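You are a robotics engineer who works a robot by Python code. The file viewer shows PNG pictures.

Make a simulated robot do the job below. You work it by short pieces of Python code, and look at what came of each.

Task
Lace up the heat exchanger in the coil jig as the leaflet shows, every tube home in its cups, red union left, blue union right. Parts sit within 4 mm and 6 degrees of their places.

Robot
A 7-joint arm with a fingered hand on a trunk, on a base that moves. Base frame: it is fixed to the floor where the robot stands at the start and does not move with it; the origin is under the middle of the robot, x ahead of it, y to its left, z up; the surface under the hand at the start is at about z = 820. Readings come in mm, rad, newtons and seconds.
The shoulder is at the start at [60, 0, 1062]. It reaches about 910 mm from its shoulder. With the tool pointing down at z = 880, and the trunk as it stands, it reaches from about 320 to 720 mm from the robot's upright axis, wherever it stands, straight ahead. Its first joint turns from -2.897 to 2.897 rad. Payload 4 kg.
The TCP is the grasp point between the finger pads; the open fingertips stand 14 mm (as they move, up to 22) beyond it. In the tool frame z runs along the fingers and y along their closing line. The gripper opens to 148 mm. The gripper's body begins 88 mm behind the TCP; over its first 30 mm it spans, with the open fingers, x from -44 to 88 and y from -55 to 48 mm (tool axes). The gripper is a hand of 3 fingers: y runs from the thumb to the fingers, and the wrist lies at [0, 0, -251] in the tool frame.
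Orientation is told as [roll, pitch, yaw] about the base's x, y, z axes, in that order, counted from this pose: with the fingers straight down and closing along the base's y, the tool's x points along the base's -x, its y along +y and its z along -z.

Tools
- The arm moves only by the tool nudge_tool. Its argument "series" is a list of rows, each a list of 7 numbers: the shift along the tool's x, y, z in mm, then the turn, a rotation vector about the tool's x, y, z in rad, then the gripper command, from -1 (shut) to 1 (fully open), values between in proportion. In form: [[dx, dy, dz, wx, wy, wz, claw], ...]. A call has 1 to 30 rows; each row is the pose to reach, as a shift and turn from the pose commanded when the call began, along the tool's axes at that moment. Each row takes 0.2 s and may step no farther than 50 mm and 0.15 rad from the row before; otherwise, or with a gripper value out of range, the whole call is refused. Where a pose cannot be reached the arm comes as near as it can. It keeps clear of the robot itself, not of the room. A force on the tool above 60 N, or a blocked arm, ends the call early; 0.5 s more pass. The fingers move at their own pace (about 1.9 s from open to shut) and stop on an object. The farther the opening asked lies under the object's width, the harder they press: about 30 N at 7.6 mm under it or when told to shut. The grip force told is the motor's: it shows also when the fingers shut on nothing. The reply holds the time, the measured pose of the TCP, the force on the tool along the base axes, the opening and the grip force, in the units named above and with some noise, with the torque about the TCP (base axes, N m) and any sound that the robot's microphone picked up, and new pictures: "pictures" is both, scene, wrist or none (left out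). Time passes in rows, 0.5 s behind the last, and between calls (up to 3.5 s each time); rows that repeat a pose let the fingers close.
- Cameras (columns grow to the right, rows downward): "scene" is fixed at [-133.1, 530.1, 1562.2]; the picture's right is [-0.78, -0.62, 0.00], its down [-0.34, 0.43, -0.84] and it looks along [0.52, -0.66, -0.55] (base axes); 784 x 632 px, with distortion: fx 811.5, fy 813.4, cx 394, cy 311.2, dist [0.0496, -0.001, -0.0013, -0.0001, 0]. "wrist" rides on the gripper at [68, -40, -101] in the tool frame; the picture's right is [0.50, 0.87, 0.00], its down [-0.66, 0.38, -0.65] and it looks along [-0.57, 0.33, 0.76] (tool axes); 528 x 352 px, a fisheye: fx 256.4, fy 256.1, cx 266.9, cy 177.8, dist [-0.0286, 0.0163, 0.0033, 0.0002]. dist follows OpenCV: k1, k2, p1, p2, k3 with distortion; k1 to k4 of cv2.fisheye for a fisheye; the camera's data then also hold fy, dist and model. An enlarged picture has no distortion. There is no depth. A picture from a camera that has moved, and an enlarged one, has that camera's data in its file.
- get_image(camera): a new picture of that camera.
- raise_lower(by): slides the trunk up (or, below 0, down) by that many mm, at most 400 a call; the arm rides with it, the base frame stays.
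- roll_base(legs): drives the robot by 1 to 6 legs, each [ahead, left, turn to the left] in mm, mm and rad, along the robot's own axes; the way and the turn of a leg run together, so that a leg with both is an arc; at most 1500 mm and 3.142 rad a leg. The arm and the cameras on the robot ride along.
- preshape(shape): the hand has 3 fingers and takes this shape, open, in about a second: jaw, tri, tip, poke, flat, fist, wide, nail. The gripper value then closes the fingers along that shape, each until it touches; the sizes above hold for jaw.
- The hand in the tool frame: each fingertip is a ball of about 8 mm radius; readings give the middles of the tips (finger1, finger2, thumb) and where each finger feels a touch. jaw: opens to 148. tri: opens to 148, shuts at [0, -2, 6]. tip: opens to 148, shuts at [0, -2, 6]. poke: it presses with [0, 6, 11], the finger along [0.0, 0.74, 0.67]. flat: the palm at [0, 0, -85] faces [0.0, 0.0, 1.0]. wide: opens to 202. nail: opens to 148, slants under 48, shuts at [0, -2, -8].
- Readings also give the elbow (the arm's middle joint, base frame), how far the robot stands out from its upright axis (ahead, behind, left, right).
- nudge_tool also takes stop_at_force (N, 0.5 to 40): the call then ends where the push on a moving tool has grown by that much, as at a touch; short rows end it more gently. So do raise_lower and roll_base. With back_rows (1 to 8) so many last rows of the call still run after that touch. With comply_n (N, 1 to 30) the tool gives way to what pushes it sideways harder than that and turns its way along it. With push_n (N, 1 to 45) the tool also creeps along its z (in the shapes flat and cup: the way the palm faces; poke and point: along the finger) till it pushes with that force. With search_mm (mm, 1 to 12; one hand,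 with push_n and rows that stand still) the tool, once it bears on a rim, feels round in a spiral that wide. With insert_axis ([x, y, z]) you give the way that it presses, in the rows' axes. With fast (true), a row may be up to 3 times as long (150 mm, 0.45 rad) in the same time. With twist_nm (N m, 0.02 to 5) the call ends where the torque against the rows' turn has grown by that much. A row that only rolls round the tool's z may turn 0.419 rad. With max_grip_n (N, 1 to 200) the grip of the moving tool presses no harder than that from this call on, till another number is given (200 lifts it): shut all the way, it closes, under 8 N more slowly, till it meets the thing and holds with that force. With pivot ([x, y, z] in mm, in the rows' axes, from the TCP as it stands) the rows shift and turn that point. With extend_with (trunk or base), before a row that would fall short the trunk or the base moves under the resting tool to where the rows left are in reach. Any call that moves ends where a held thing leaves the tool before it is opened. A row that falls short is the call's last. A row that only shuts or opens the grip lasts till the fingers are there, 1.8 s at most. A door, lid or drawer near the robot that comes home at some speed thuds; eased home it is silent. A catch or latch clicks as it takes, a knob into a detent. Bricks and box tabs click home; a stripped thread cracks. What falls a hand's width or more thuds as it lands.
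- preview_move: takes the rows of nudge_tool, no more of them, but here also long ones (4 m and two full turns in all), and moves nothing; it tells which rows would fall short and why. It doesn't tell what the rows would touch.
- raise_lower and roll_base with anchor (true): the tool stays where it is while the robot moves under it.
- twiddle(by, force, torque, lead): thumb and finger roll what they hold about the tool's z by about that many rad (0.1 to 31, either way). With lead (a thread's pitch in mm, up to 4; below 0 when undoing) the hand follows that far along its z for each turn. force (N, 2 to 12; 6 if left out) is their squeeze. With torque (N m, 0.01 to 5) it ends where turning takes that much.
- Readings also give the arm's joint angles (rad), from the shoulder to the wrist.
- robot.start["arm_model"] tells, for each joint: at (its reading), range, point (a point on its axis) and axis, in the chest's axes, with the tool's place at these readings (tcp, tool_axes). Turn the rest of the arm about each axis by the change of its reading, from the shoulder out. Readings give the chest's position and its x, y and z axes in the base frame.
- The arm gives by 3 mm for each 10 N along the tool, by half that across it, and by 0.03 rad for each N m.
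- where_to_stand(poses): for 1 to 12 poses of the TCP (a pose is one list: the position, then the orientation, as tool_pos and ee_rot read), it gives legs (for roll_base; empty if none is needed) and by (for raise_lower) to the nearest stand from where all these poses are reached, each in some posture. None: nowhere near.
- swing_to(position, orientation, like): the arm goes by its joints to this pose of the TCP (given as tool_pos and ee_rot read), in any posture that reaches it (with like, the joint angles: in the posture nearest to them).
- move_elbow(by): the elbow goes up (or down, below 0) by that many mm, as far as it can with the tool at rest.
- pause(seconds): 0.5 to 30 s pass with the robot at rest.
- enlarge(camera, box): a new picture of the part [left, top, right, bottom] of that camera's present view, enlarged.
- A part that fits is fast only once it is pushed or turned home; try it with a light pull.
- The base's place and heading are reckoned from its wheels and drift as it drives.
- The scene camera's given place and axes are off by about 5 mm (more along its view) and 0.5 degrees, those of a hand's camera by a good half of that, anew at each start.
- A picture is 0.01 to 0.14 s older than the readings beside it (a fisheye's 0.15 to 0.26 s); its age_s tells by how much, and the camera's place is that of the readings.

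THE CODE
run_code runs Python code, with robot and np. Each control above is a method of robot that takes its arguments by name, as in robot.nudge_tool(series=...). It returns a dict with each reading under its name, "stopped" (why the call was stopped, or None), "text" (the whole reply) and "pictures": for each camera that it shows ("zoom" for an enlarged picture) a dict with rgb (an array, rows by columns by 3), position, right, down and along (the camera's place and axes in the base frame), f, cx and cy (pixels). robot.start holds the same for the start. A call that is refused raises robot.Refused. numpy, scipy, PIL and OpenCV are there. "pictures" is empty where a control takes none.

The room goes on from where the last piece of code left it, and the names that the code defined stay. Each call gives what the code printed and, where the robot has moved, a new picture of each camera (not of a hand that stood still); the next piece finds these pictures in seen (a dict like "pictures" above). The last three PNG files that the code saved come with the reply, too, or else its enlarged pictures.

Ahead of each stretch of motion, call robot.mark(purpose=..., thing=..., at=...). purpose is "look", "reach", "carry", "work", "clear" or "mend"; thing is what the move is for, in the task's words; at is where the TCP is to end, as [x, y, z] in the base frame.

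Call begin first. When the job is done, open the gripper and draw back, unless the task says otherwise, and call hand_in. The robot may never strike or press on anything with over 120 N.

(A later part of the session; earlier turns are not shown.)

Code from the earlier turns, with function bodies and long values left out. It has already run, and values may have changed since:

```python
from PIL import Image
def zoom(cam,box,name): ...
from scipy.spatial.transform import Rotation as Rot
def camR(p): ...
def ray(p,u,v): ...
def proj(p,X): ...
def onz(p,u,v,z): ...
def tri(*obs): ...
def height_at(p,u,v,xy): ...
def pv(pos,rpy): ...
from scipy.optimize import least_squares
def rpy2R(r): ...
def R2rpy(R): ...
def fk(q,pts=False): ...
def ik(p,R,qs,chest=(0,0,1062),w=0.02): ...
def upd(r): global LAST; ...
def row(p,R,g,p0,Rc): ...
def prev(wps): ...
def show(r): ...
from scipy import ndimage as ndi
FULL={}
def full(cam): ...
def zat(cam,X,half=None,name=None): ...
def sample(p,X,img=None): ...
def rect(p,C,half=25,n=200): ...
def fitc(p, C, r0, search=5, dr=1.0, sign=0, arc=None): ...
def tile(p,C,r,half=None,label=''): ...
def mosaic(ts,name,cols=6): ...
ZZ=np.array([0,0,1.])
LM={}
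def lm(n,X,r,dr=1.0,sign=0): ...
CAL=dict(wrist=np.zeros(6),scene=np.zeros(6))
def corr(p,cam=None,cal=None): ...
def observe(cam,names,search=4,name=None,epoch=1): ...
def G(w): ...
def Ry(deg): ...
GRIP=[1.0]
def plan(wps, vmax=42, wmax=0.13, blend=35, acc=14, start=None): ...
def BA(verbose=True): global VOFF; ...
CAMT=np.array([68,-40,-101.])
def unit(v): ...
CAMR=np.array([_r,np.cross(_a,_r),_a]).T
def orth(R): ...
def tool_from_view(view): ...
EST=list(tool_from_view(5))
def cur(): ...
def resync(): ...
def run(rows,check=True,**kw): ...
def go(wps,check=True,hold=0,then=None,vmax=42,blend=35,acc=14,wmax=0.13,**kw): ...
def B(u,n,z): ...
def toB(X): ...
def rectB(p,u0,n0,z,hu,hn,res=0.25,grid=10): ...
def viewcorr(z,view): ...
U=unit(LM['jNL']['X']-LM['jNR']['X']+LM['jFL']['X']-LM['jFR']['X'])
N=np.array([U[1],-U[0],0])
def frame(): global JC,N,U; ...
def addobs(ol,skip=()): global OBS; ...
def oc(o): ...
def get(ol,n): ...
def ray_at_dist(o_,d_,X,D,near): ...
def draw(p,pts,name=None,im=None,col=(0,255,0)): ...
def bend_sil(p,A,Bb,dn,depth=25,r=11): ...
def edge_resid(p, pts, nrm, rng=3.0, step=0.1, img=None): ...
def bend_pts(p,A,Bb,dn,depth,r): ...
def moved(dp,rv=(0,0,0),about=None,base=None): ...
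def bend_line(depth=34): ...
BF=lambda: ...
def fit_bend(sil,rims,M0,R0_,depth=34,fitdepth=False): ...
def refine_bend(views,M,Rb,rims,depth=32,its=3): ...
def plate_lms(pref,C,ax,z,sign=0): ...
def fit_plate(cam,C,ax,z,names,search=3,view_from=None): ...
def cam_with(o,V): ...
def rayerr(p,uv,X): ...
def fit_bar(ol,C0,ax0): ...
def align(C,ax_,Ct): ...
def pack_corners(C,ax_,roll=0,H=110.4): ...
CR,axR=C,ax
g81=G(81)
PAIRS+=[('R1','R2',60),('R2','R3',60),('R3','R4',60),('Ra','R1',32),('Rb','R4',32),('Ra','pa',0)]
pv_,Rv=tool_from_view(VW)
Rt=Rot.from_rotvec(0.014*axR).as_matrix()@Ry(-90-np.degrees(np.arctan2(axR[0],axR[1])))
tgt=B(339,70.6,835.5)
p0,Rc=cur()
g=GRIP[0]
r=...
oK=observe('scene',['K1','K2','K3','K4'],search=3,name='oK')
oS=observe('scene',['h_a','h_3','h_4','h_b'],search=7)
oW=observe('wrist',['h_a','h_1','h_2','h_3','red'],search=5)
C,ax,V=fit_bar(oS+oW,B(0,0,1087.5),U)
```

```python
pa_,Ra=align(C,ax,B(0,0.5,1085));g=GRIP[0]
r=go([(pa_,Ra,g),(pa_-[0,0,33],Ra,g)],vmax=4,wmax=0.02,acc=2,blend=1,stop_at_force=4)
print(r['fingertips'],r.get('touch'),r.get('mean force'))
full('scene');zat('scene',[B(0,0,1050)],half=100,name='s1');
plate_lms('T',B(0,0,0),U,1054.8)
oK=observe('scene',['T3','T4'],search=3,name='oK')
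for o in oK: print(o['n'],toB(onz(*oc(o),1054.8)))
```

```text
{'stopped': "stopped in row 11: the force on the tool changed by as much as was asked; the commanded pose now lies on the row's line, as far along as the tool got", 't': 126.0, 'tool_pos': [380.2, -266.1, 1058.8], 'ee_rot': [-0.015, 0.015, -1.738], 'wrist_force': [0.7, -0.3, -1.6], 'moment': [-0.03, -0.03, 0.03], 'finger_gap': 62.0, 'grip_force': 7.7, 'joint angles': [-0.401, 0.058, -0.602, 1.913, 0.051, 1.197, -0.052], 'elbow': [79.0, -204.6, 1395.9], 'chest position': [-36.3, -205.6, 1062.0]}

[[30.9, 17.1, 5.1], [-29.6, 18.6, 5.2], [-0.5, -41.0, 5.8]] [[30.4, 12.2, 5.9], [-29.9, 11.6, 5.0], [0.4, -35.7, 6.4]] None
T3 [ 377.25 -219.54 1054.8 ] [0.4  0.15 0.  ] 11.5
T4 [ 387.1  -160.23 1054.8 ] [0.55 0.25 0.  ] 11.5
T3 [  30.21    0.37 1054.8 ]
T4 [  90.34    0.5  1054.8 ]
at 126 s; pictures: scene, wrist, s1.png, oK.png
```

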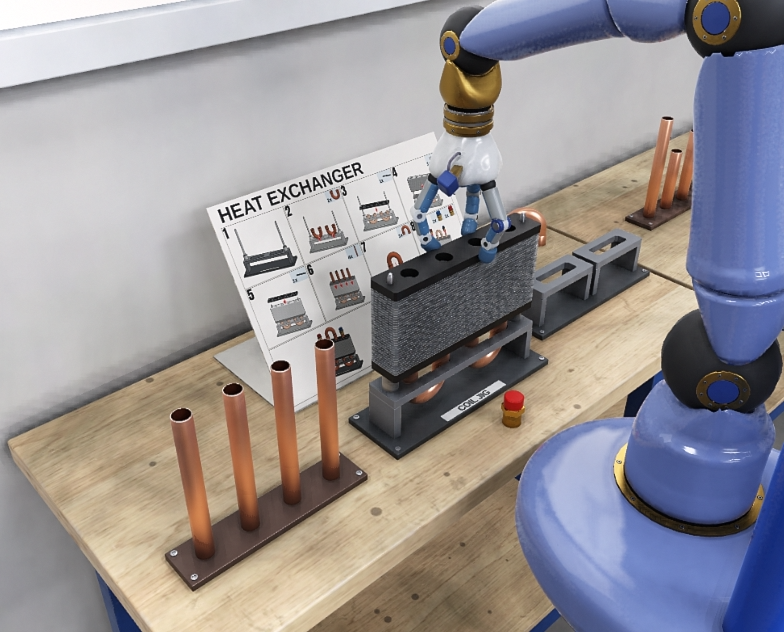

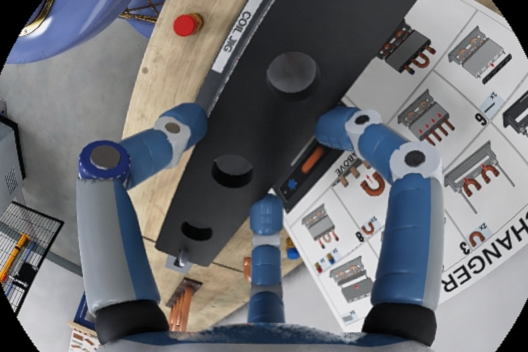

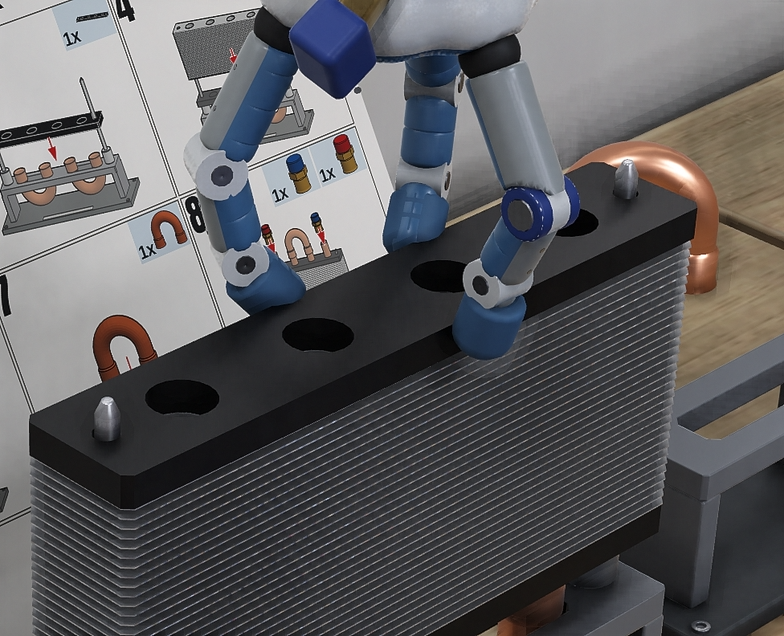

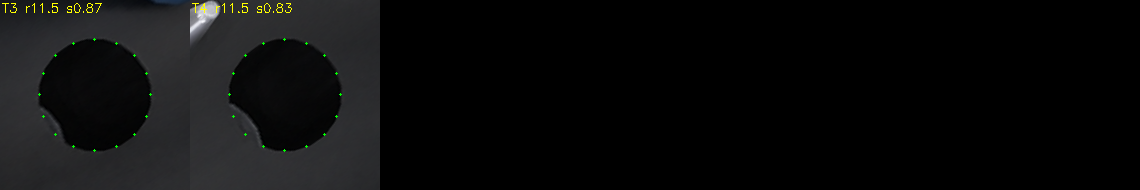

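```python
p0,Rc=cur()
robot.mark(purpose='clear',thing='upper end plate',at=list(p0+[0,0,45]))
r=run([[0,0,0,0,0,0,G(84)]],check=False)
BANG=np.degrees(np.arctan2(U[0],U[1]));R39=Ry(-30-BANG)
GC=np.array([-0.3,-2.8,0])
def tube_tcp(X,z): t=np.array(X)-R39@GC;t[2]=z;return t
t1=tube_tcp(LM['t1']['X'],1019)
robot.mark(purpose='reach',thing='first tube',at=list(t1))
r=go([(p0+[0,0,48],Rc,G(84)),(B(200,-15,1108),R39,G(56)),(t1+[0,0,70],R39,G(52)),(t1+[0,0,36],R39,G(52))],vmax=36,acc=9,blend=20,hold=3)
```

```text
{'stopped': None, 't': 127.2, 'tool_pos': [380.2, -266.0, 1058.5], 'ee_rot': [-0.017, 0.015, -1.738], 'wrist_force': [-0.3, -0.1, 0.3], 'moment': [-0.03, 0.01, -0.01], 'finger_gap': 83.9, 'grip_force': 0.1, 'joint angles': [-0.401, 0.059, -0.602, 1.913, 0.052, 1.197, -0.054], 'elbow': [79.0, -204.6, 1395.9], 'chest position': [-36.3, -205.6, 1062.0]}
{'stopped': None, 't': 131.0, 'tool_pos': [392.9, -5.7, 1053.5], 'ee_rot': [0.002, -0.001, -0.688], 'wrist_force': [0.1, 1.0, 0.1], 'moment': [-0.02, 0.03, 0.01], 'finger_gap': 52.5, 'grip_force': 0.1, 'joint angles': [-0.686, 0.206, -0.222, 1.735, 0.049, 1.204, -0.433], 'elbow': [107.8, -144.3, 1383.3], 'chest position': [-36.3, -205.6, 1062.0]}
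at 131 s; pictures: scene, wrist
```

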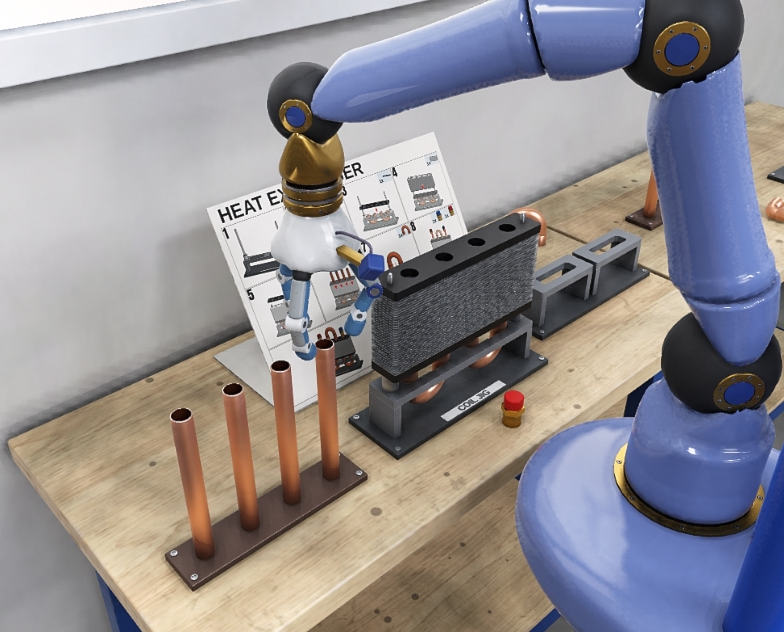

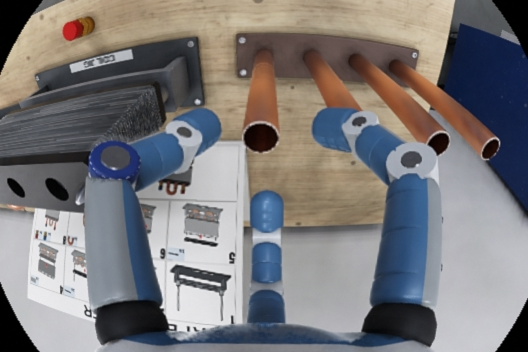

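```python
for k in range(1,5): LM[f't{k}']['r']=9.95;LM[f't{k}']['dr']=0.3
PAIRS+=[('T1','T2',60),('T2','T3',60),('T3','T4',60)]
oS=observe('scene',['T1','T2','T3','T4'],search=2)
oW=observe('wrist',['t1','t4','T3','T4','jNL','jFL','rNR','rFR','rNL','jNR'],search=4)
addobs(oS);addobs(oW);BA(False);frame();VW=oW[0]['view']
pv_,Rv=tool_from_view(VW);print(toB(pv_),R2rpy(Rv)*1000,toB(EST[0]),R2rpy(EST[1])*1000)
for n in ('T1','T2','T3','T4','t1','t2','t3','t4'): print(n,toB(LM[n]['X']))
zat('wrist',[LM['t1']['X']-[0,0,30]],name='w1');
```

```text
T1 [ 357.48 -337.9  1054.8 ] [0.05 0.2  0.  ] 11.45
T2 [ 367.29 -278.69 1054.8 ] [0.15 0.2  0.  ] 11.45
T3 [ 377.2  -219.54 1054.8 ] [0.35 0.15 0.  ] 11.5
T4 [ 387.05 -160.28 1054.8 ] [0.5 0.2 0. ] 11.5
t1 [ 390.5    -9.77 1030.76] [-0.7  -0.65  0.  ] 9.9
t4 [ 419.52  168.   1030.76] [-0.85 -0.5   0.  ] 9.75
T3 [ 376.35 -219.74 1054.8 ] [-0.5  -0.05  0.  ] 11.4
T4 [ 386.2  -160.68 1054.8 ] [-0.35 -0.2   0.  ] 11.45
jNL [353.58 -97.82 832.18] [-0.8 -0.3  0. ] 3.9
jFL [ 436.46 -111.42  832.24] [-0.7  -0.45  0.  ] 3.95
rNR [364.28 -32.73 832.17] [-0.75 -0.3   0.  ] 3.9
rFR [407.73 -39.82 832.17] [-0.85 -0.35  0.  ] 3.9
rNL [401.94 198.18 832.36] [-0.75 -0.6   0.  ] 3.9
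jNR [ 305.95 -387.63  832.18] [-0.8  0.   0. ] 4.05
wrist [ 0.29  0.3  -0.9  -1.49 -1.41 -2.26] sd [0.56 1.14 1.28 1.27 1.03 1.03]
scene [ 0.33  0.35  7.35  1.4   3.07 -1.31] sd [1.3  1.7  1.17 1.04 1.07 0.92]
rms 0.073 worst [('rNR', 2, 0.28), ('c3', 2, 0.28), ('pa', 2, 0.22), ('p4', 2, 0.22), ('F2', 1, 0.16)]
views {23: array([-0.82, -0.03,  0.01,  0.29,  0.8 , -1.81]), 29: array([-0.21,  0.66,  0.4 , -0.24,  0.94, -0.69]), 35: array([ 0.45,  0.32,  0.28, -0.3 , -0.26, -0.19])} {}
[ 243.91  -18.47 1053.33] [   1.58    0.52 -687.49] [ 242.78  -18.83 1055.  ] [   0.      0.   -686.11]
T1 [ -89.79   -0.09 1054.9 ]
T2 [ -29.79   -0.01 1054.9 ]
T3 [  30.21    0.18 1054.91]
T4 [  90.21    0.32 1054.91]
t1 [ 239.91  -19.88 1030.74]
t2 [ 299.93  -19.94 1030.75]
t3 [ 359.94  -20.04 1030.78]
t4 [ 419.95  -20.05 1030.8 ]
at 131 s; pictures: obs_scene.png, obs_wrist.png, w1.png
```

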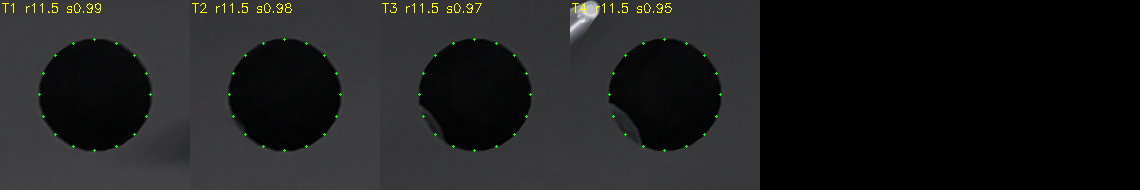

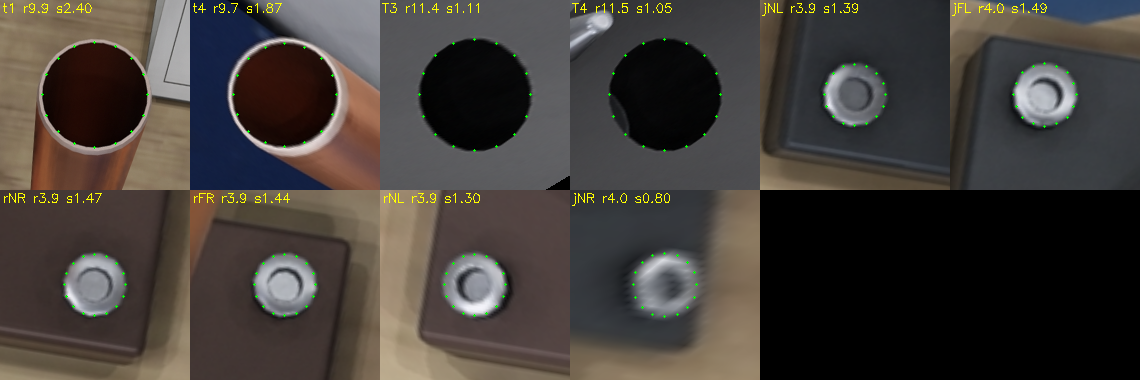

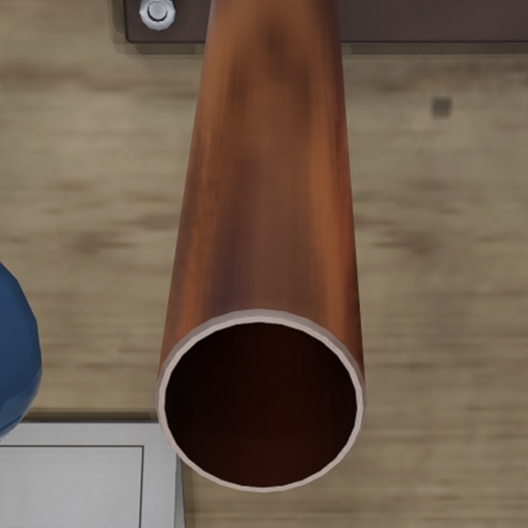

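```python
EST[0],EST[1]=pv_,Rv
t1=tube_tcp(LM['t1']['X'],1018)
r=go([(t1+[0,0,26],R39,G(48)),(t1,R39,G(42))],vmax=16,acc=8,blend=4,then=[-1]*6,max_grip_n=16)
print(r['fingertips'],r.get('touch'),r.get('mean force'))
```

```text
{'stopped': None, 't': 134.4, 'tool_pos': [393.6, -8.0, 1016.4], 'ee_rot': [0.002, -0.001, -0.688], 'wrist_force': [-0.4, -0.2, 1.2], 'moment': [-0.02, 0.01, -0.02], 'finger_gap': 16.9, 'grip_force': 11.1, 'joint angles': [-0.675, 0.239, -0.216, 1.806, 0.058, 1.101, -0.445], 'elbow': [120.0, -142.2, 1381.6], 'chest position': [-36.3, -205.5, 1062.0]}
[[17.1, 10.3, 6.1], [-11.9, 7.0, 5.6], [-0.4, -14.1, 5.3]] [[12.5, 7.8, 6.0], [-7.4, 6.1, 5.9], [1.0, -9.0, 4.7]] [-0.01, 0.18, 0.18]
at 134 s; pictures: scene, wrist
```

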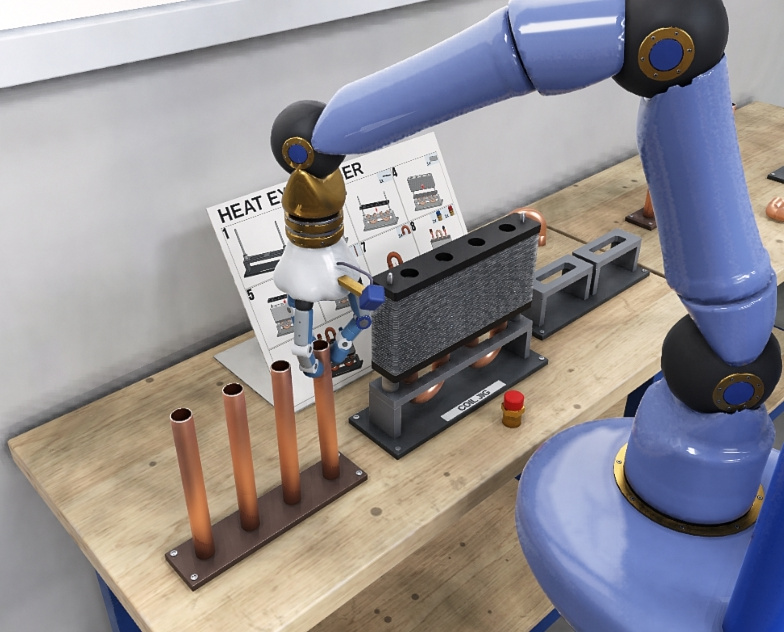

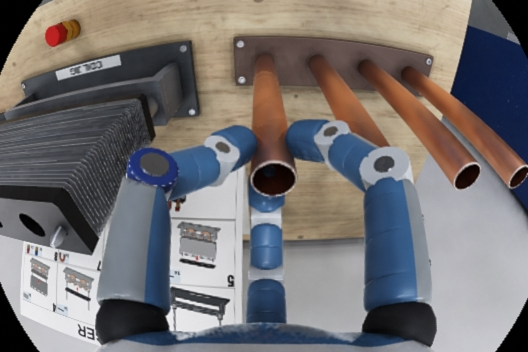

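```python
def axis_obs(z,top,dn,ss,rng=8,rad=11,minc=0.25):
    out=[];t=np.arange(-rng-rad-3,rng+rad+3+1e-6,0.1);H,W=z['rgb'].shape[:2]
    for s in ss:
        c=top+s*dn;v=c-z['position'];n=unit(np.cross(dn,v));dperp=np.linalg.norm(v-dn*(v@dn));ra=rad/np.sqrt(1-(rad/dperp)**2)
        uv=proj(z,[c+(rad+2)*n,c-(rad+2)*n])
        if uv.min()<2 or uv[:,0].max()>W-3 or uv[:,1].max()>H-3: continue
        X=c+t[None,:,None]*n+np.linspace(-1,1,5)[:,None,None]*dn;I=sample(z,X).mean(0)
        Lg=np.log(I+12);cop=Lg[:,0]-Lg[:,1]
        sm=max(1.2,0.6*np.linalg.norm(v)/z['f']/0.1)
        g=np.linalg.norm(ndi.gaussian_filter1d(np.c_[np.sqrt(I+4)/6,2*cop],sm,axis=0,order=1),axis=1)
        k=int(round(ra/0.1));cs=np.r_[0,np.cumsum(np.clip(cop,0,0.45))];idx=np.arange(k+25,len(t)-k-25)
        ins=(cs[idx+k]-cs[idx-k])/(2*k);gm=ndi.maximum_filter1d(g,5)
        sc=np.sqrt(gm[idx-k]*gm[idx+k])*np.clip(ins-0.15,0,1)**2;j=idx[sc.argmax()]
        if ins[sc.argmax()]<minc: continue
        a=j-k-5+g[j-k-5:j-k+6].argmax();b=j+k-5+g[j+k-5:j+k+6].argmax()
        out.append(dict(z=z,s=s,a=proj(z,c+t[a]*n)[0],b=proj(z,c+t[b]*n)[0],w=(t[b]-t[a])/2*rad/ra))
    return out
def fit_tube(top,dn,views,pts=(),rad=11,its=2,verbose=True):
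    # views: (zoom, list of s); pts: (camera,u,v,s,sigma) centres at distance s from the top
    top=np.array(top,float);dn=unit(dn)
    for it in range(its):
        ob=sum([axis_obs(z,top,dn,ss,rng=9 if it==0 else 1.5,rad=rad) for z,ss in views],[])
        rays=[(ray(o['z'],*o['a']),ray(o['z'],*o['b'])) for o in ob]
        O=np.array([a[0] for a,b in rays]);Da=np.array([a[1] for a,b in rays]);Db=np.array([b[1] for a,b in rays])
        def un(x): return top+x[:3],unit(dn+np.array([x[3],x[4],0])/200)
        def res(x):
            T,D=un(x);e=[]
            for Dd in(Da,Db):
                m=np.cross(D,Dd);m/=np.linalg.norm(m,axis=1)[:,None];e.append(((T-O)*m).sum(1))
            out=[(e[0]+e[1])/2/0.25,[x[2]/3]]
            for p,u,v,s,sg in pts: out.append(rayerr(p,(u,v),T+s*D)/sg)
            return np.concatenate(out)
        r=least_squares(res,np.zeros(5),loss='soft_l1',f_scale=1);r=least_squares(res,r.x,loss='cauchy',f_scale=1);top,dn=un(r.x)
    if verbose:
        k=0
        for z,ss in views:
            n=sum(o['z'] is z for o in ob);e=r.fun[k:k+n]*0.25;print('n',n,'med|e|',round(float(np.median(np.abs(e))),2) if n else None,'rad',round(float(np.median([o['w'] for o in ob[k:k+n]])),2) if n else None);k+=n
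        print('pts',r.fun[k:])
        print('top',toB(top),'bottom',toB(top+200*dn))
    return top,dn
def tube_outline(z,top,dn,L=200,rad=11):
    P=[]
    for s in np.arange(0,L+1,10):
        c=top+s*dn;v=c-z['position'];n=unit(np.cross(dn,v));dp=np.linalg.norm(v-dn*(v@dn));ra=rad/np.sqrt(1-(rad/dp)**2);P+=[c+ra*n,c-ra*n]
    e1=unit(np.cross(dn,U));e2=np.cross(dn,e1)
    for s in(0,L): P+=[top+s*dn+(rad-0.5)*(np.cos(a)*e1+np.sin(a)*e2) for a in np.linspace(0,2*np.pi,20,endpoint=False)]
    return np.array(P)
def solveV(ol):
    def res(V): return np.concatenate([V[:3]/0.8,V[3:]/2.2]+[rayerr(cam_with(o,V),o['uv'],LM[o['n']]['X'])/((0.07+0.00026*o['dist'])/o['w']) for o in ol])
    r=least_squares(res,np.zeros(6),loss='soft_l1',f_scale=2);print('V',r.x,'err',np.linalg.norm(r.fun[6:].reshape(-1,3),axis=1));return r.x
def wcorr(z,V): return corr(z,'wrist',CAL['wrist']+np.r_[V[:3],V[3:]/1000])
def toolV(p,V):
    Rc=orth(camR(p));pc=p['position']+Rc@V[:3];Rc=Rc@Rot.from_rotvec(V[3:]/1000).as_matrix();Rt=Rc@CAMR.T;return pc-Rt@CAMT,Rt
lm('h_t',LM['t1']['X']+4*U,9.95,0.3,1)
oW=observe('wrist',['h_t','t4','T4','jNL','jFL','rNR','rFR','rNL'],search=5)
V=solveV(oW[1:]);full('scene')
top0=onz(cam_with(oW[0],V),*oW[0]['uv'],1030.7);dn0=unit(B(240,-20,830.6)-top0)
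zs=corr(zat('scene',[top0+100*dn0],half=110));zw=wcorr(zat('wrist',[top0+200*dn0,top0+40*dn0],half=60),V)
top,dn=fit_tube(top0,dn0,[(zs,np.arange(45,190,8)),(zw,np.arange(45,190,8))],[(cam_with(oW[0],V),*oW[0]['uv'],0,0.15)])
draw(zs,tube_outline(zs,top,dn),'s1');draw(zw,tube_outline(zw,top,dn),'w1')
pv_,Rv=toolV(FULL['wrist'],V);print(toB(pv_),R2rpy(Rv)*1000,Rv.T@(top+19*dn-pv_))
```

```text
h_t [ 394.19   -4.43 1030.74] [2.3  1.05 0.  ] 9.95
t4 [ 420.33  168.87 1030.8 ] [0.15 0.6  0.  ] 9.85
T4 [ 387.28 -161.48 1054.91] [ 0.3  -1.05  0.  ] 11.5
jNL [354.25 -97.86 832.3 ] [-0.15 -0.2   0.  ] 3.95
jFL [ 437.31 -111.33  832.33] [ 0.05 -0.15  0.  ] 3.95
rNR [364.83 -32.68 832.28] [-0.2 -0.1  0. ] 3.9
rFR [408.39 -39.73 832.29] [-0.15 -0.1   0.  ] 3.95
rNL [402.52 198.63 832.28] [-0.2   0.15  0.  ] 3.95
V [ 0.04 -0.12  0.4  -0.17 -0.04  0.39] err [0.11 0.13 0.02 0.59 0.28 0.31 0.12]
n 19 med|e| 0.02 rad 10.9
n 19 med|e| 0.04 rad 10.99
pts [-0.    0.02  0.23 -0.01]
top [ 245.37  -18.2  1031.07] bottom [239.24 -19.37 831.17]
[ 242.62  -16.78 1017.43] [   1.51    0.8  -687.48] [2.41 1.09 5.36]
at 134 s; pictures: obs_wrist.png, s1.png, w1.png
```

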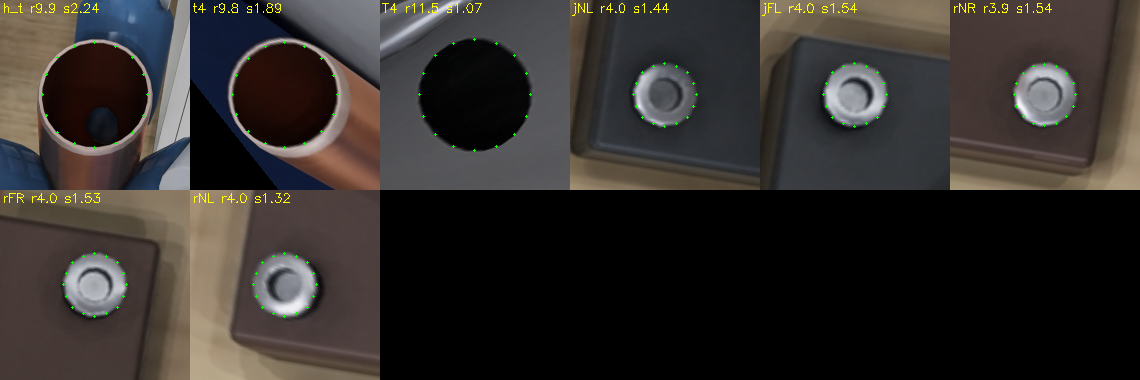

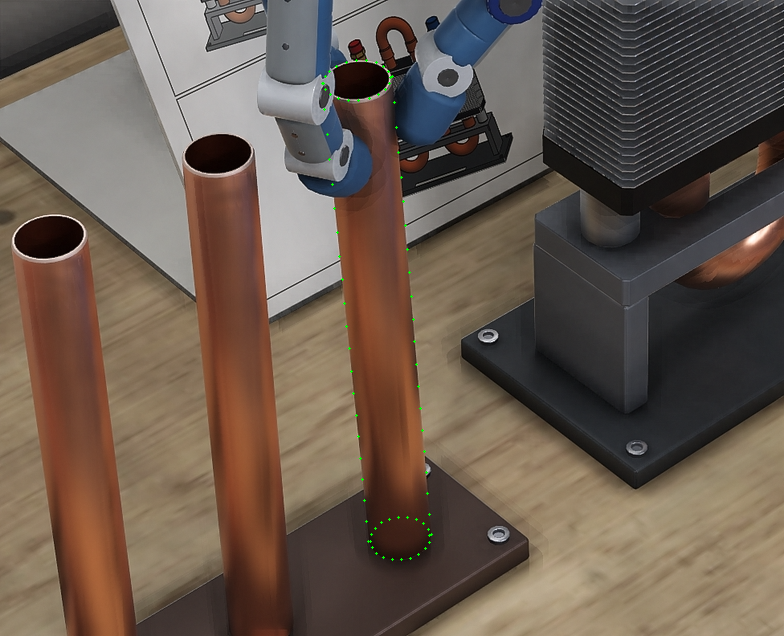

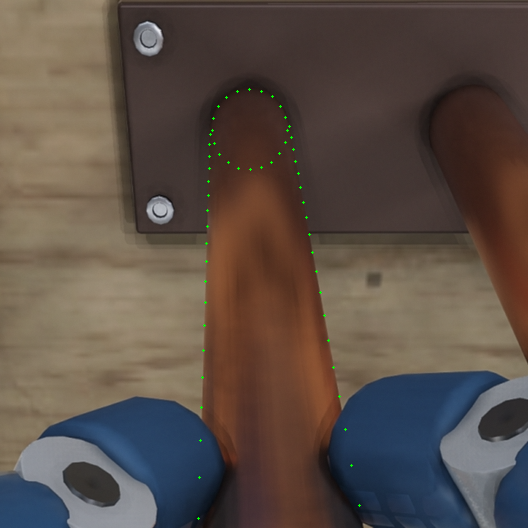

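```python
EST[0],EST[1]=pv_,Rv
def plumb(top,dn,bt):
    b=top+200*dn;return moved(np.array(bt)-b,np.cross(dn,-ZZ),b)
pa_,Ra=plumb(top,dn,B(240,-20,836))
robot.mark(purpose='carry',thing='first tube',at=list(B(-88,2,1086)))
r=go([(pa_,Ra,-1),(pa_+[0,0,75],Ra,-1)],vmax=16,wmax=0.05,acc=5,blend=3)
print(r['fingertips'],r.get('touch'),r.get('mean force'))
full('scene');zat('scene',[B(240,-20,890)],name='s1');
```

```text
{'stopped': None, 't': 136.6, 'tool_pos': [391.5, -12.7, 1098.6], 'ee_rot': [0.022, 0.005, -0.688], 'wrist_force': [0.1, -0.7, -0.9], 'moment': [0.03, -0.01, -0.01], 'finger_gap': 17.5, 'grip_force': 16.2, 'joint angles': [-0.661, 0.155, -0.209, 1.656, 0.047, 1.316, -0.44], 'elbow': [97.2, -158.2, 1392.0], 'chest position': [-36.3, -205.5, 1062.0]}
[[16.3, 8.8, 5.1], [-11.7, 6.4, 5.1], [-0.4, -14.1, 5.3]] [[13.1, 7.0, 5.2], [-7.0, 6.3, 4.9], [1.3, -9.1, 5.1]] None
at 137 s; pictures: scene, wrist, s1.png
```

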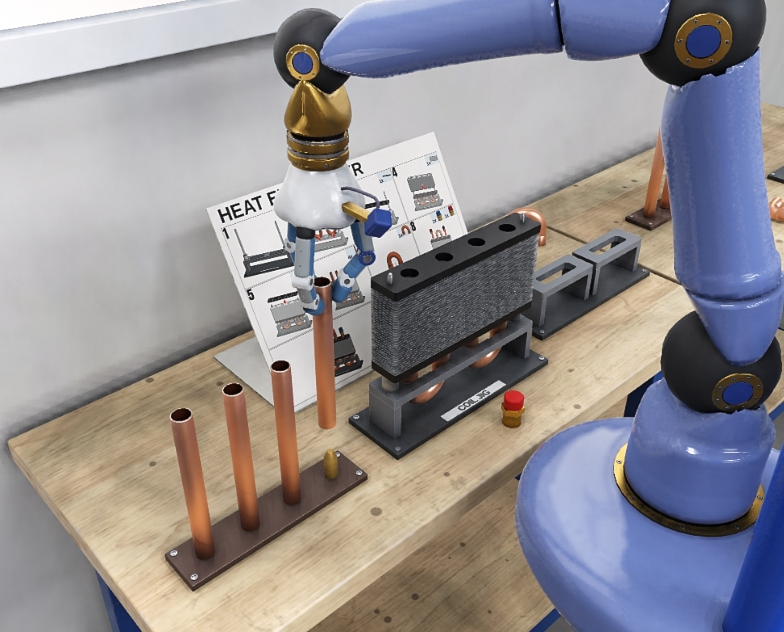

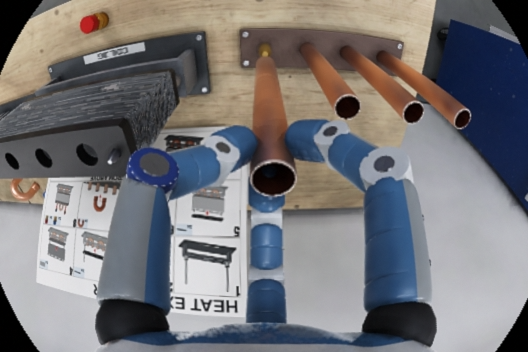

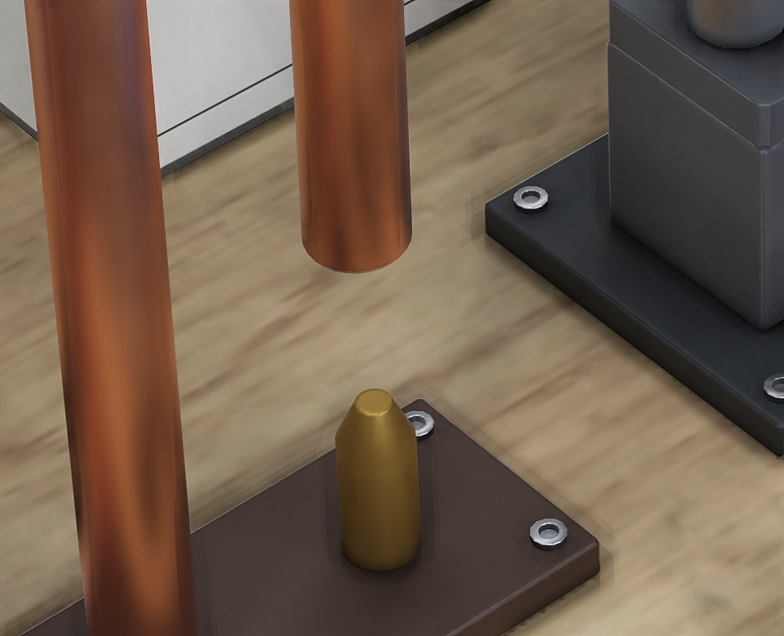

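```python
p0,Rc=cur();off=p0-B(240,-20,911)
r=go([(B(215,-10,1088)+off,Rc,-1),(B(-90,0,1086)+off,Rc,-1),(B(-90,0,1064)+off,Rc,-1)],vmax=36,acc=8,blend=22,hold=3)
print(r['fingertips'],r.get('touch'),r.get('mean force'))
```

```text
{'stopped': None, 't': 141.5, 'tool_pos': [357.7, -339.1, 1251.2], 'ee_rot': [0.027, 0.007, -0.687], 'wrist_force': [0.1, 0.1, -1.2], 'moment': [-0.01, 0.01, -0.01], 'finger_gap': 17.5, 'grip_force': 16.9, 'joint angles': [-0.096, 0.054, -0.532, 1.307, 0.054, 1.787, -1.307], 'elbow': [73.3, -217.8, 1400.1], 'chest position': [-36.3, -205.6, 1062.0]}
[[16.7, 10.1, 4.4], [-11.7, 6.4, 5.1], [-0.4, -14.1, 5.3]] [[11.9, 8.6, 4.8], [-6.7, 5.5, 4.7], [0.9, -9.0, 5.0]] [-0.01, -0.06, -1.16]
at 141 s; pictures: scene, wrist
```

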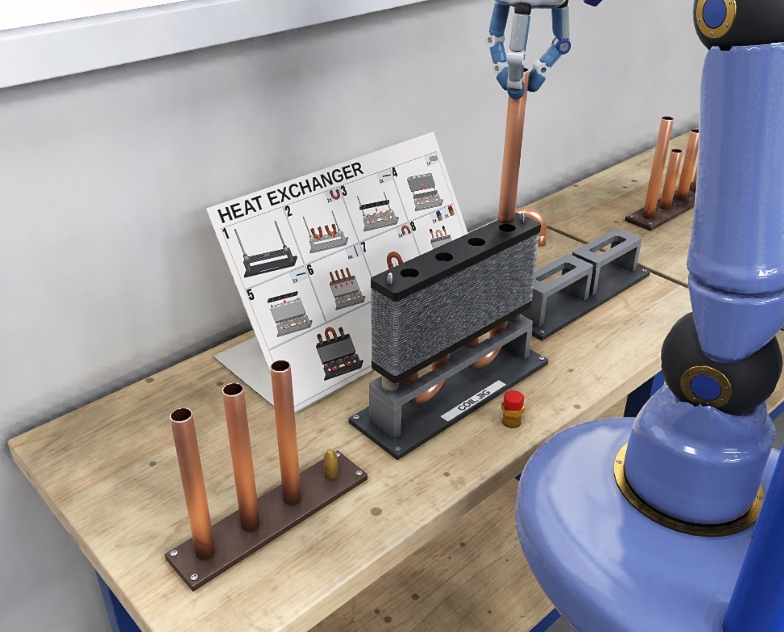

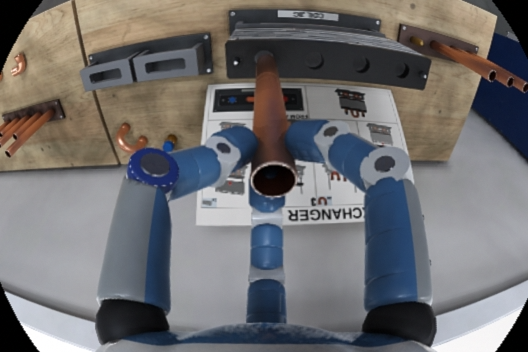

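```python
def measure_tube(bottom_guess,statics,smax=195,Lvis=None):
    top_g=np.array(bottom_guess)+[0,0,200]
    p=full('wrist');pc=corr(p,'wrist')
    # the rim rides with the hand: start from where the hand says it is
    pt,Rt=toolV(p,np.zeros(6));top_g=pt+Rt@TOPT
    lm('h_t',top_g,9.95,0.3,1)
    oW=observe('wrist',['h_t']+statics,search=4)
    V=solveV(oW[1:]);full('scene');ct=cam_with(oW[0],V)
    pv_,Rv=toolV(p,V);z0=(pv_+Rv@TOPT)[2]
    top0=onz(ct,*oW[0]['uv'],z0);dn0=Rv@DNT
    sm=Lvis or smax
    zs=corr(zat('scene',[top0+20*dn0,top0+(sm+15)*dn0],half=110));zw=wcorr(zat('wrist',[top0+sm*dn0,top0+50*dn0],half=55),V)
    top,dn=fit_tube(top0,dn0,[(zs,np.arange(45,sm,7)),(zw,np.arange(45,sm-8,7))],[(ct,*oW[0]['uv'],0,0.15)])
    a=draw(zs,tube_outline(zs,top,dn));b=draw(zw,tube_outline(zw,top,dn))
    Image.fromarray(np.hstack([a,np.vstack([b,np.zeros((a.shape[0]-b.shape[0],b.shape[1],3),np.uint8)])])).save('tube.png')
    print('tool',toB(pv_),R2rpy(Rv)*1000,'EST',toB(EST[0]),'top in tool',Rv.T@(top-pv_),Rv.T@dn*200)
    return top,dn,pv_,Rv
TOPT=Rv.T@(top-pv_);DNT=Rv.T@dn
top,dn,pv_,Rv=measure_tube(B(-90,0,1064),['T2','T3','T4','jNL','jNR','sN','sNR','rNR'])
```

```text
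h_t [ 358.64 -336.76 1265.51] [ 0.65 -0.05  0.  ] 9.95
T2 [ 367.5  -278.95 1054.9 ] [ 0.25 -0.15  0.  ] 11.6
T3 [ 377.28 -219.77 1054.91] [ 0.15 -0.15  0.  ] 11.5
T4 [ 387.33 -160.48 1054.91] [ 0.35 -0.05  0.  ] 11.5
jNL [355.2  -97.61 832.3 ] [0.8  0.05 0.  ] 3.85
jNR [ 307.61 -387.69  832.3 ] [0.75 0.   0.  ] 3.95
sN [ 342.88 -450.06  832.27] [0.7 0.1 0. ] 3.9
sNR [ 297.15 -729.98  832.25] [0.7  0.45 0.  ] 4.05
rNR [365.73 -32.48 832.28] [0.7 0.1 0. ] 3.8
V [ 0.36  0.36 -0.04  1.82 -0.76 -0.58] err [0.15 0.76 0.37 0.39 0.35 0.1  0.13 0.15]
n 22 med|e| 0.04 rad 10.85
n 21 med|e| 0.03 rad 10.99
pts [ 0.02  0.03  0.28 -0.  ]
top [ -88.11    0.4  1266.26] bottom [ -87.4     1.26 1066.26]
tool [ -90.58    1.82 1251.95] [  25.72    7.24 -686.35] EST [ -92.33    1.5  1250.29] top in tool [  2.58   1.79 -14.25] [ -1.84  -4.09 199.95]
at 141 s; pictures: obs_wrist.png, tube.png
```

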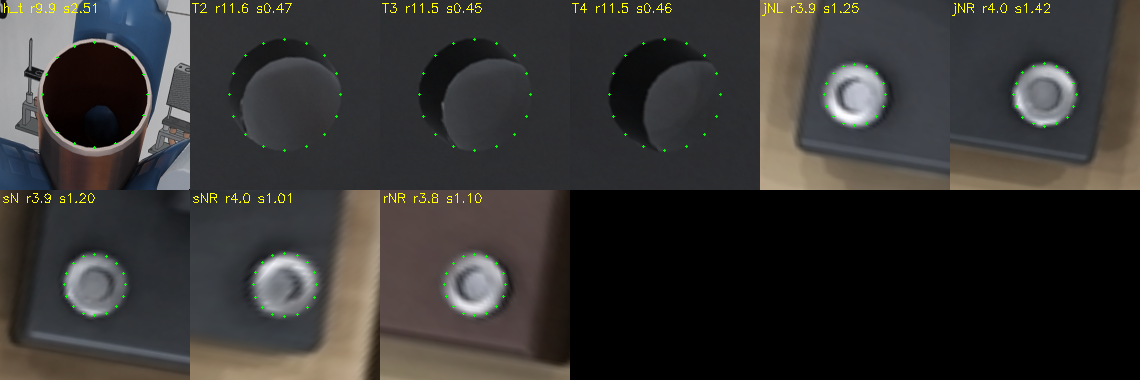

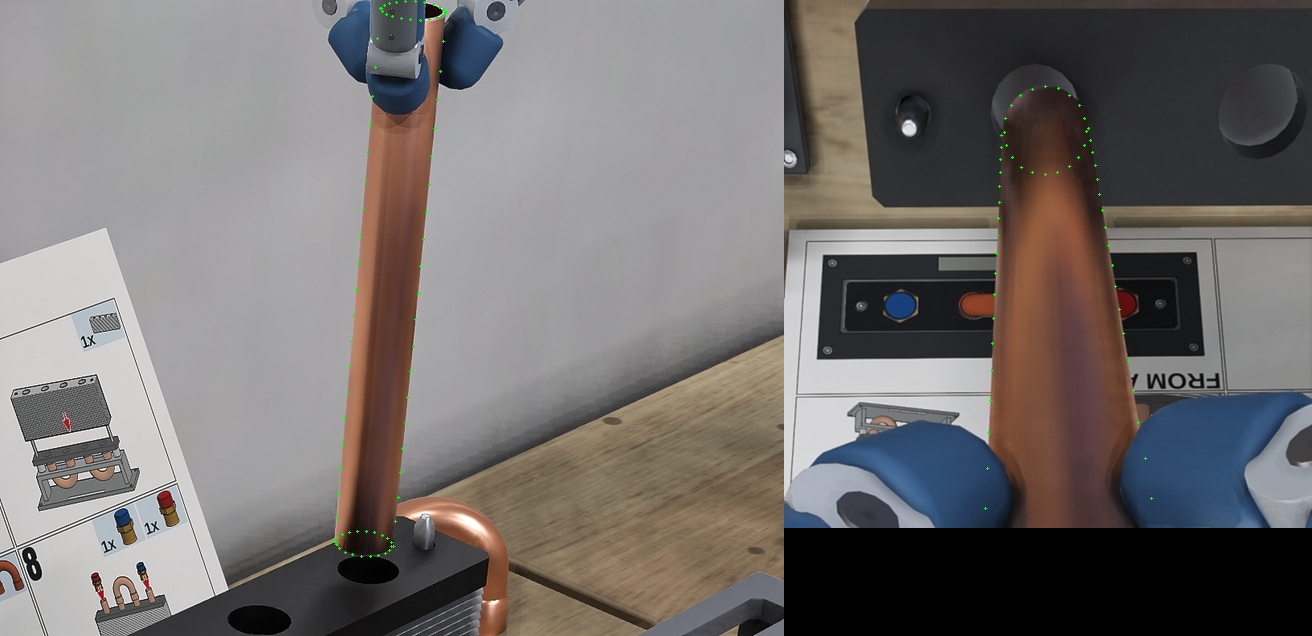

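```python
EST[0],EST[1]=pv_,Rv
TOPT=Rv.T@(top-pv_);DNT=Rv.T@dn
def feed(top,dn,hole,zs_,f=5):
    pa_,Ra=plumb(top,dn,[hole[0],hole[1],1000.]);p0,Rc=cur()
    rows=[row(pa_+[0,0,z-1000],Ra,-1,p0,Rc) for z in zs_]
    r=run(rows,stop_at_force=f);print(r['fingertips'],r.get('touch'));print('bottom z about',(np.array(r['tool_pos'])+rpy2R(r['ee_rot'])@(TOPT+200*DNT))[2]);return r
ZF=[1063,1060.5,1058,1056,1054,1051,1047,1044,1041,1036,1025,1005,985,965,945,937,933,929,924,919]
r=feed(top,dn,LM['T1']['X']+0.15*N,ZF)
```

```text
{'stopped': None, 't': 148.7, 'tool_pos': [356.6, -342.5, 1105.6], 'ee_rot': [0.025, 0.007, -0.685], 'wrist_force': [0.2, -0.4, -1.6], 'moment': [-0.01, -0.02, 0.02], 'finger_gap': 17.5, 'grip_force': 15.8, 'joint angles': [-0.096, 0.003, -0.506, 1.815, 0.028, 1.323, -1.302], 'elbow': [58.6, -219.5, 1397.7], 'chest position': [-36.3, -205.7, 1062.0]}
[[15.9, 10.4, 5.1], [-11.7, 7.9, 5.9], [-0.3, -13.0, 4.7]] [[11.8, 7.0, 4.9], [-7.5, 7.1, 5.2], [1.1, -8.3, 5.5]]
bottom z about 919.9061299314576
at 149 s; pictures: scene, wrist
```

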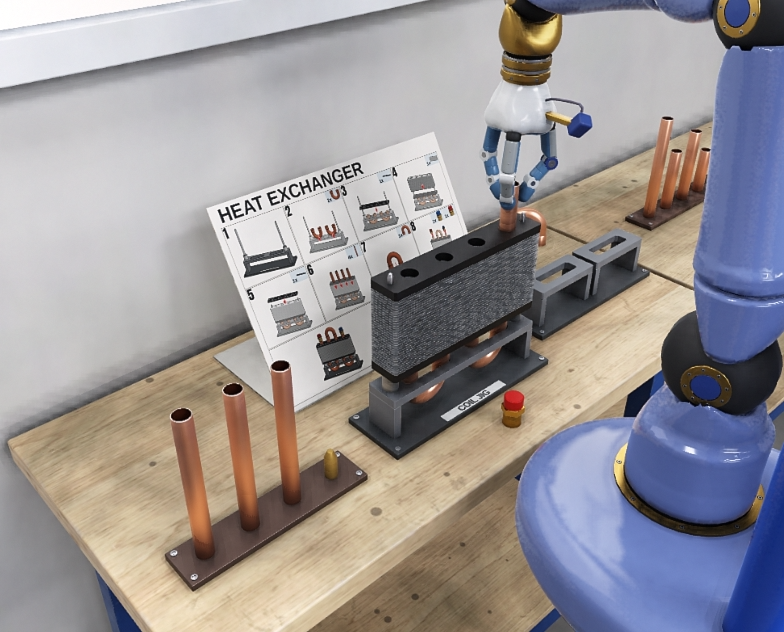

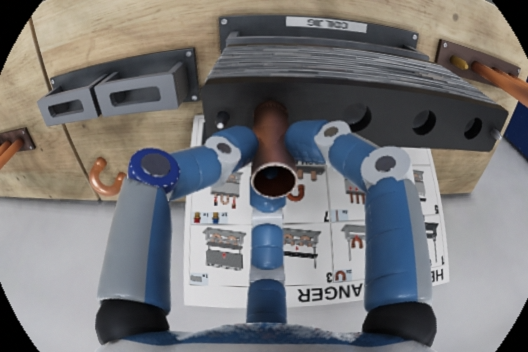

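```python
def bz(r): return (np.array(r['tool_pos'])+rpy2R(r['ee_rot'])@(TOPT+200*DNT))[2]
p0,Rc=cur()
robot.mark(purpose='work',thing='first tube into its cup',at=list(p0-[0,0,22]))
rows=[row(p0-[0,0,d_],Rc,-1,p0,Rc) for d_ in np.arange(2,31,2)]
r=run(rows,stop_at_force=9);print(bz(r),r['touch'],r['text'])
```

```text
{'stopped': "stopped in row 15: the force on the tool changed by as much as was asked; the commanded pose now lies on the row's line, as far along as the tool got", 't': 152.5, 'tool_pos': [358.1, -341.2, 1079.8], 'ee_rot': [0.025, 0.007, -0.686], 'wrist_force': [-1.9, -0.3, 0.0], 'moment': [-0.01, -0.03, 0.0], 'finger_gap': 17.3, 'grip_force': 16.1, 'joint angles': [-0.093, 0.017, -0.504, 1.878, 0.037, 1.248, -1.311], 'elbow': [67.3, -219.5, 1398.1], 'chest position': [-36.4, -205.6, 1061.9]}

894.1061299314576 [[11.4, 9.1, 5.3], [-8.3, 7.0, 4.6], [1.3, -7.7, 5.5]] t: 152.5
tool_pos: [358.1, -341.2, 1079.8]
ee_rot: [0.025, 0.007, -0.686]
wrist_force: [-1.9, -0.3, 0.0]
moment: [-0.01, -0.03, 0.0]
finger_gap: 17.3
grip_force: 16.1
shape: jaw
fingertips: [[15.9, 10.4, 5.1], [-12.4, 8.4, 4.8], [-0.3, -13.0, 4.7]]
touch: [[11.4, 9.1, 5.3], [-8.3, 7.0, 4.6], [1.3, -7.7, 5.5]]
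joint angles: [-0.093, 0.017, -0.504, 1.878, 0.037, 1.248, -1.311]
elbow: [67.3, -219.5, 1398.1]
joints allow a turn about the tool's z of: [4.189, -1.571]
trunk travel left (down, up): [-498.0, 92.0]
robot x, y, heading: [-36.9, -202.3, -0.001]
stands out: [452.0, 319.0, 317.0, 315.0]
chest position: [-36.4, -205.6, 1061.9]
chest axes: [[1.0, -0.0008, 0.0], [0.0008, 1.0, 0.0], [0.0, 0.0, 1.0]]
stopped in row 15: the force on the tool changed by as much as was asked; the commanded pose now lies on the row's line, as far along as the tool got
at 153 s; pictures: scene, wrist
```

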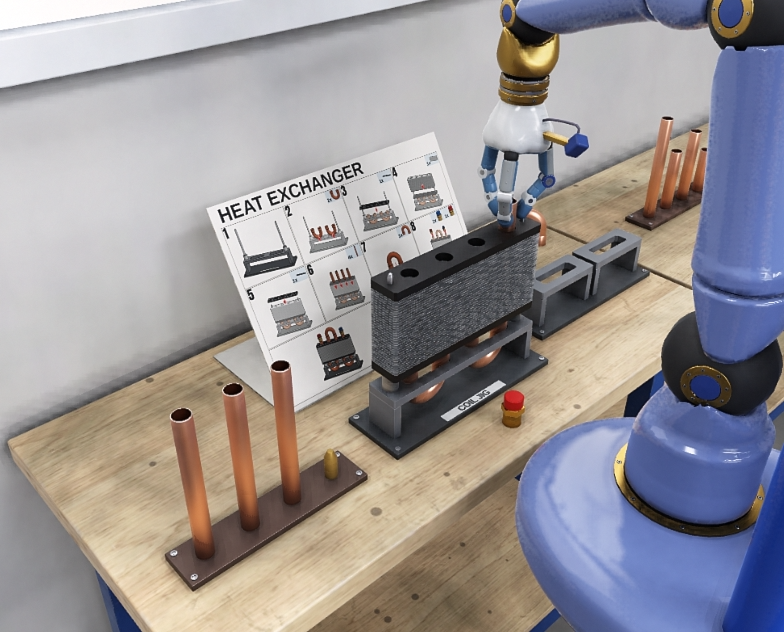

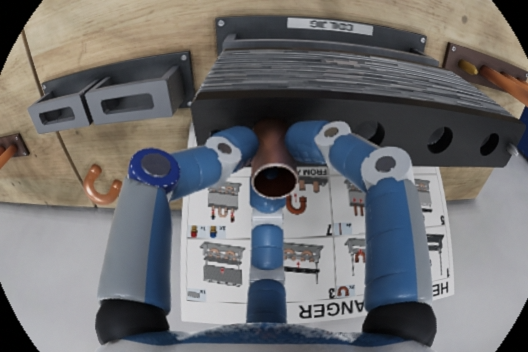

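```python
GC=np.array([1.2,0.3,0])
def to_tube(k,name,prev):
    p0,Rc=cur()
    robot.mark(purpose='clear',thing=prev,at=list(p0+[0,0,45]))
    run([[0,0,0,0,0,0,G(42)]],check=False)
    t=tube_tcp(LM[f't{k}']['X'],1018)
    robot.mark(purpose='reach',thing=name,at=list(t))
    mid=B(max(toB(p0)[0]+60,170),-10,1128)
    return go([(p0+[0,0,50],Rc,G(42)),(mid,R39,G(48)),(t+[0,0,80],R39,G(50)),(t+[0,0,36],R39,G(50))],vmax=38,acc=9,blend=20,hold=3)
r=to_tube(2,'second tube','first tube')
def tube_top(u,name):
    lm('h_x',B(u,0,1094.3),9.95,0.3,1);o=observe('scene',['h_x'],search=5,name=name)[0]
    print('tube top',toB(height_at(*oc(o),B(u,0.2,0)[:2])),toB(onz(*oc(o),1094.3)))
tube_top(-90,'top1')
oW=observe('wrist',['t2','jNL','jFL','rNR','rFR','rNL'],search=4)
V=solveV(oW);pv_,Rv=toolV(FULL['wrist'],V);print(toB(pv_),R2rpy(Rv)*1000,toB(EST[0]),R2rpy(EST[1])*1000)
```

```text
{'stopped': None, 't': 153.9, 'tool_pos': [357.6, -342.3, 1078.9], 'ee_rot': [0.025, 0.007, -0.686], 'wrist_force': [0.5, 0.5, 0.1], 'moment': [-0.02, 0.02, 0.04], 'finger_gap': 43.5, 'grip_force': 0.1, 'joint angles': [-0.091, 0.019, -0.504, 1.88, 0.038, 1.244, -1.311], 'elbow': [67.3, -219.5, 1398.1], 'chest position': [-36.4, -205.6, 1062.0]}
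{'stopped': None, 't': 158.0, 'tool_pos': [398.6, 48.4, 1054.6], 'ee_rot': [-0.005, 0.001, -0.679], 'wrist_force': [-0.5, 0.0, 0.2], 'moment': [0.02, 0.0, -0.05], 'finger_gap': 50.4, 'grip_force': 0.1, 'joint angles': [-0.579, 0.304, 0.019, 1.593, -0.005, 1.248, -0.291], 'elbow': [138.6, -129.0, 1372.7], 'chest position': [-36.3, -205.5, 1062.0]}
h_x [ 358.23 -338.51 1094.3 ] [ 0.7 -0.3  0. ] 9.75
tube top [ -89.81    0.44 1094.52] [ -90.18    0.74 1094.3 ]
t2 [ 399.54   48.46 1030.75] [-1.35 -1.35  0.  ] 9.8
jNL [354.   -98.66 832.3 ] [-0.4 -1.   0. ] 3.9
jFL [ 436.96 -112.03  832.33] [-0.3  -0.85  0.  ] 3.95
rNR [364.63 -33.68 832.28] [-0.4 -1.1  0. ] 3.9
rFR [407.99 -40.73 832.29] [-0.55 -1.1   0.  ] 3.9
rNL [401.72 196.68 832.28] [-1.  -1.8  0. ] 3.9
V [ 1.66  1.16 -0.35  1.26 -1.36  1.27] err [0.57 0.66 1.03 0.54 0.07 0.21]
[ 299.49  -20.73 1053.42] [  -2.97    1.31 -679.1 ] [ 299.07  -19.05 1054.  ] [   0.      0.   -686.11]
at 158 s; pictures: scene, wrist, top1.png, obs_wrist.png
```

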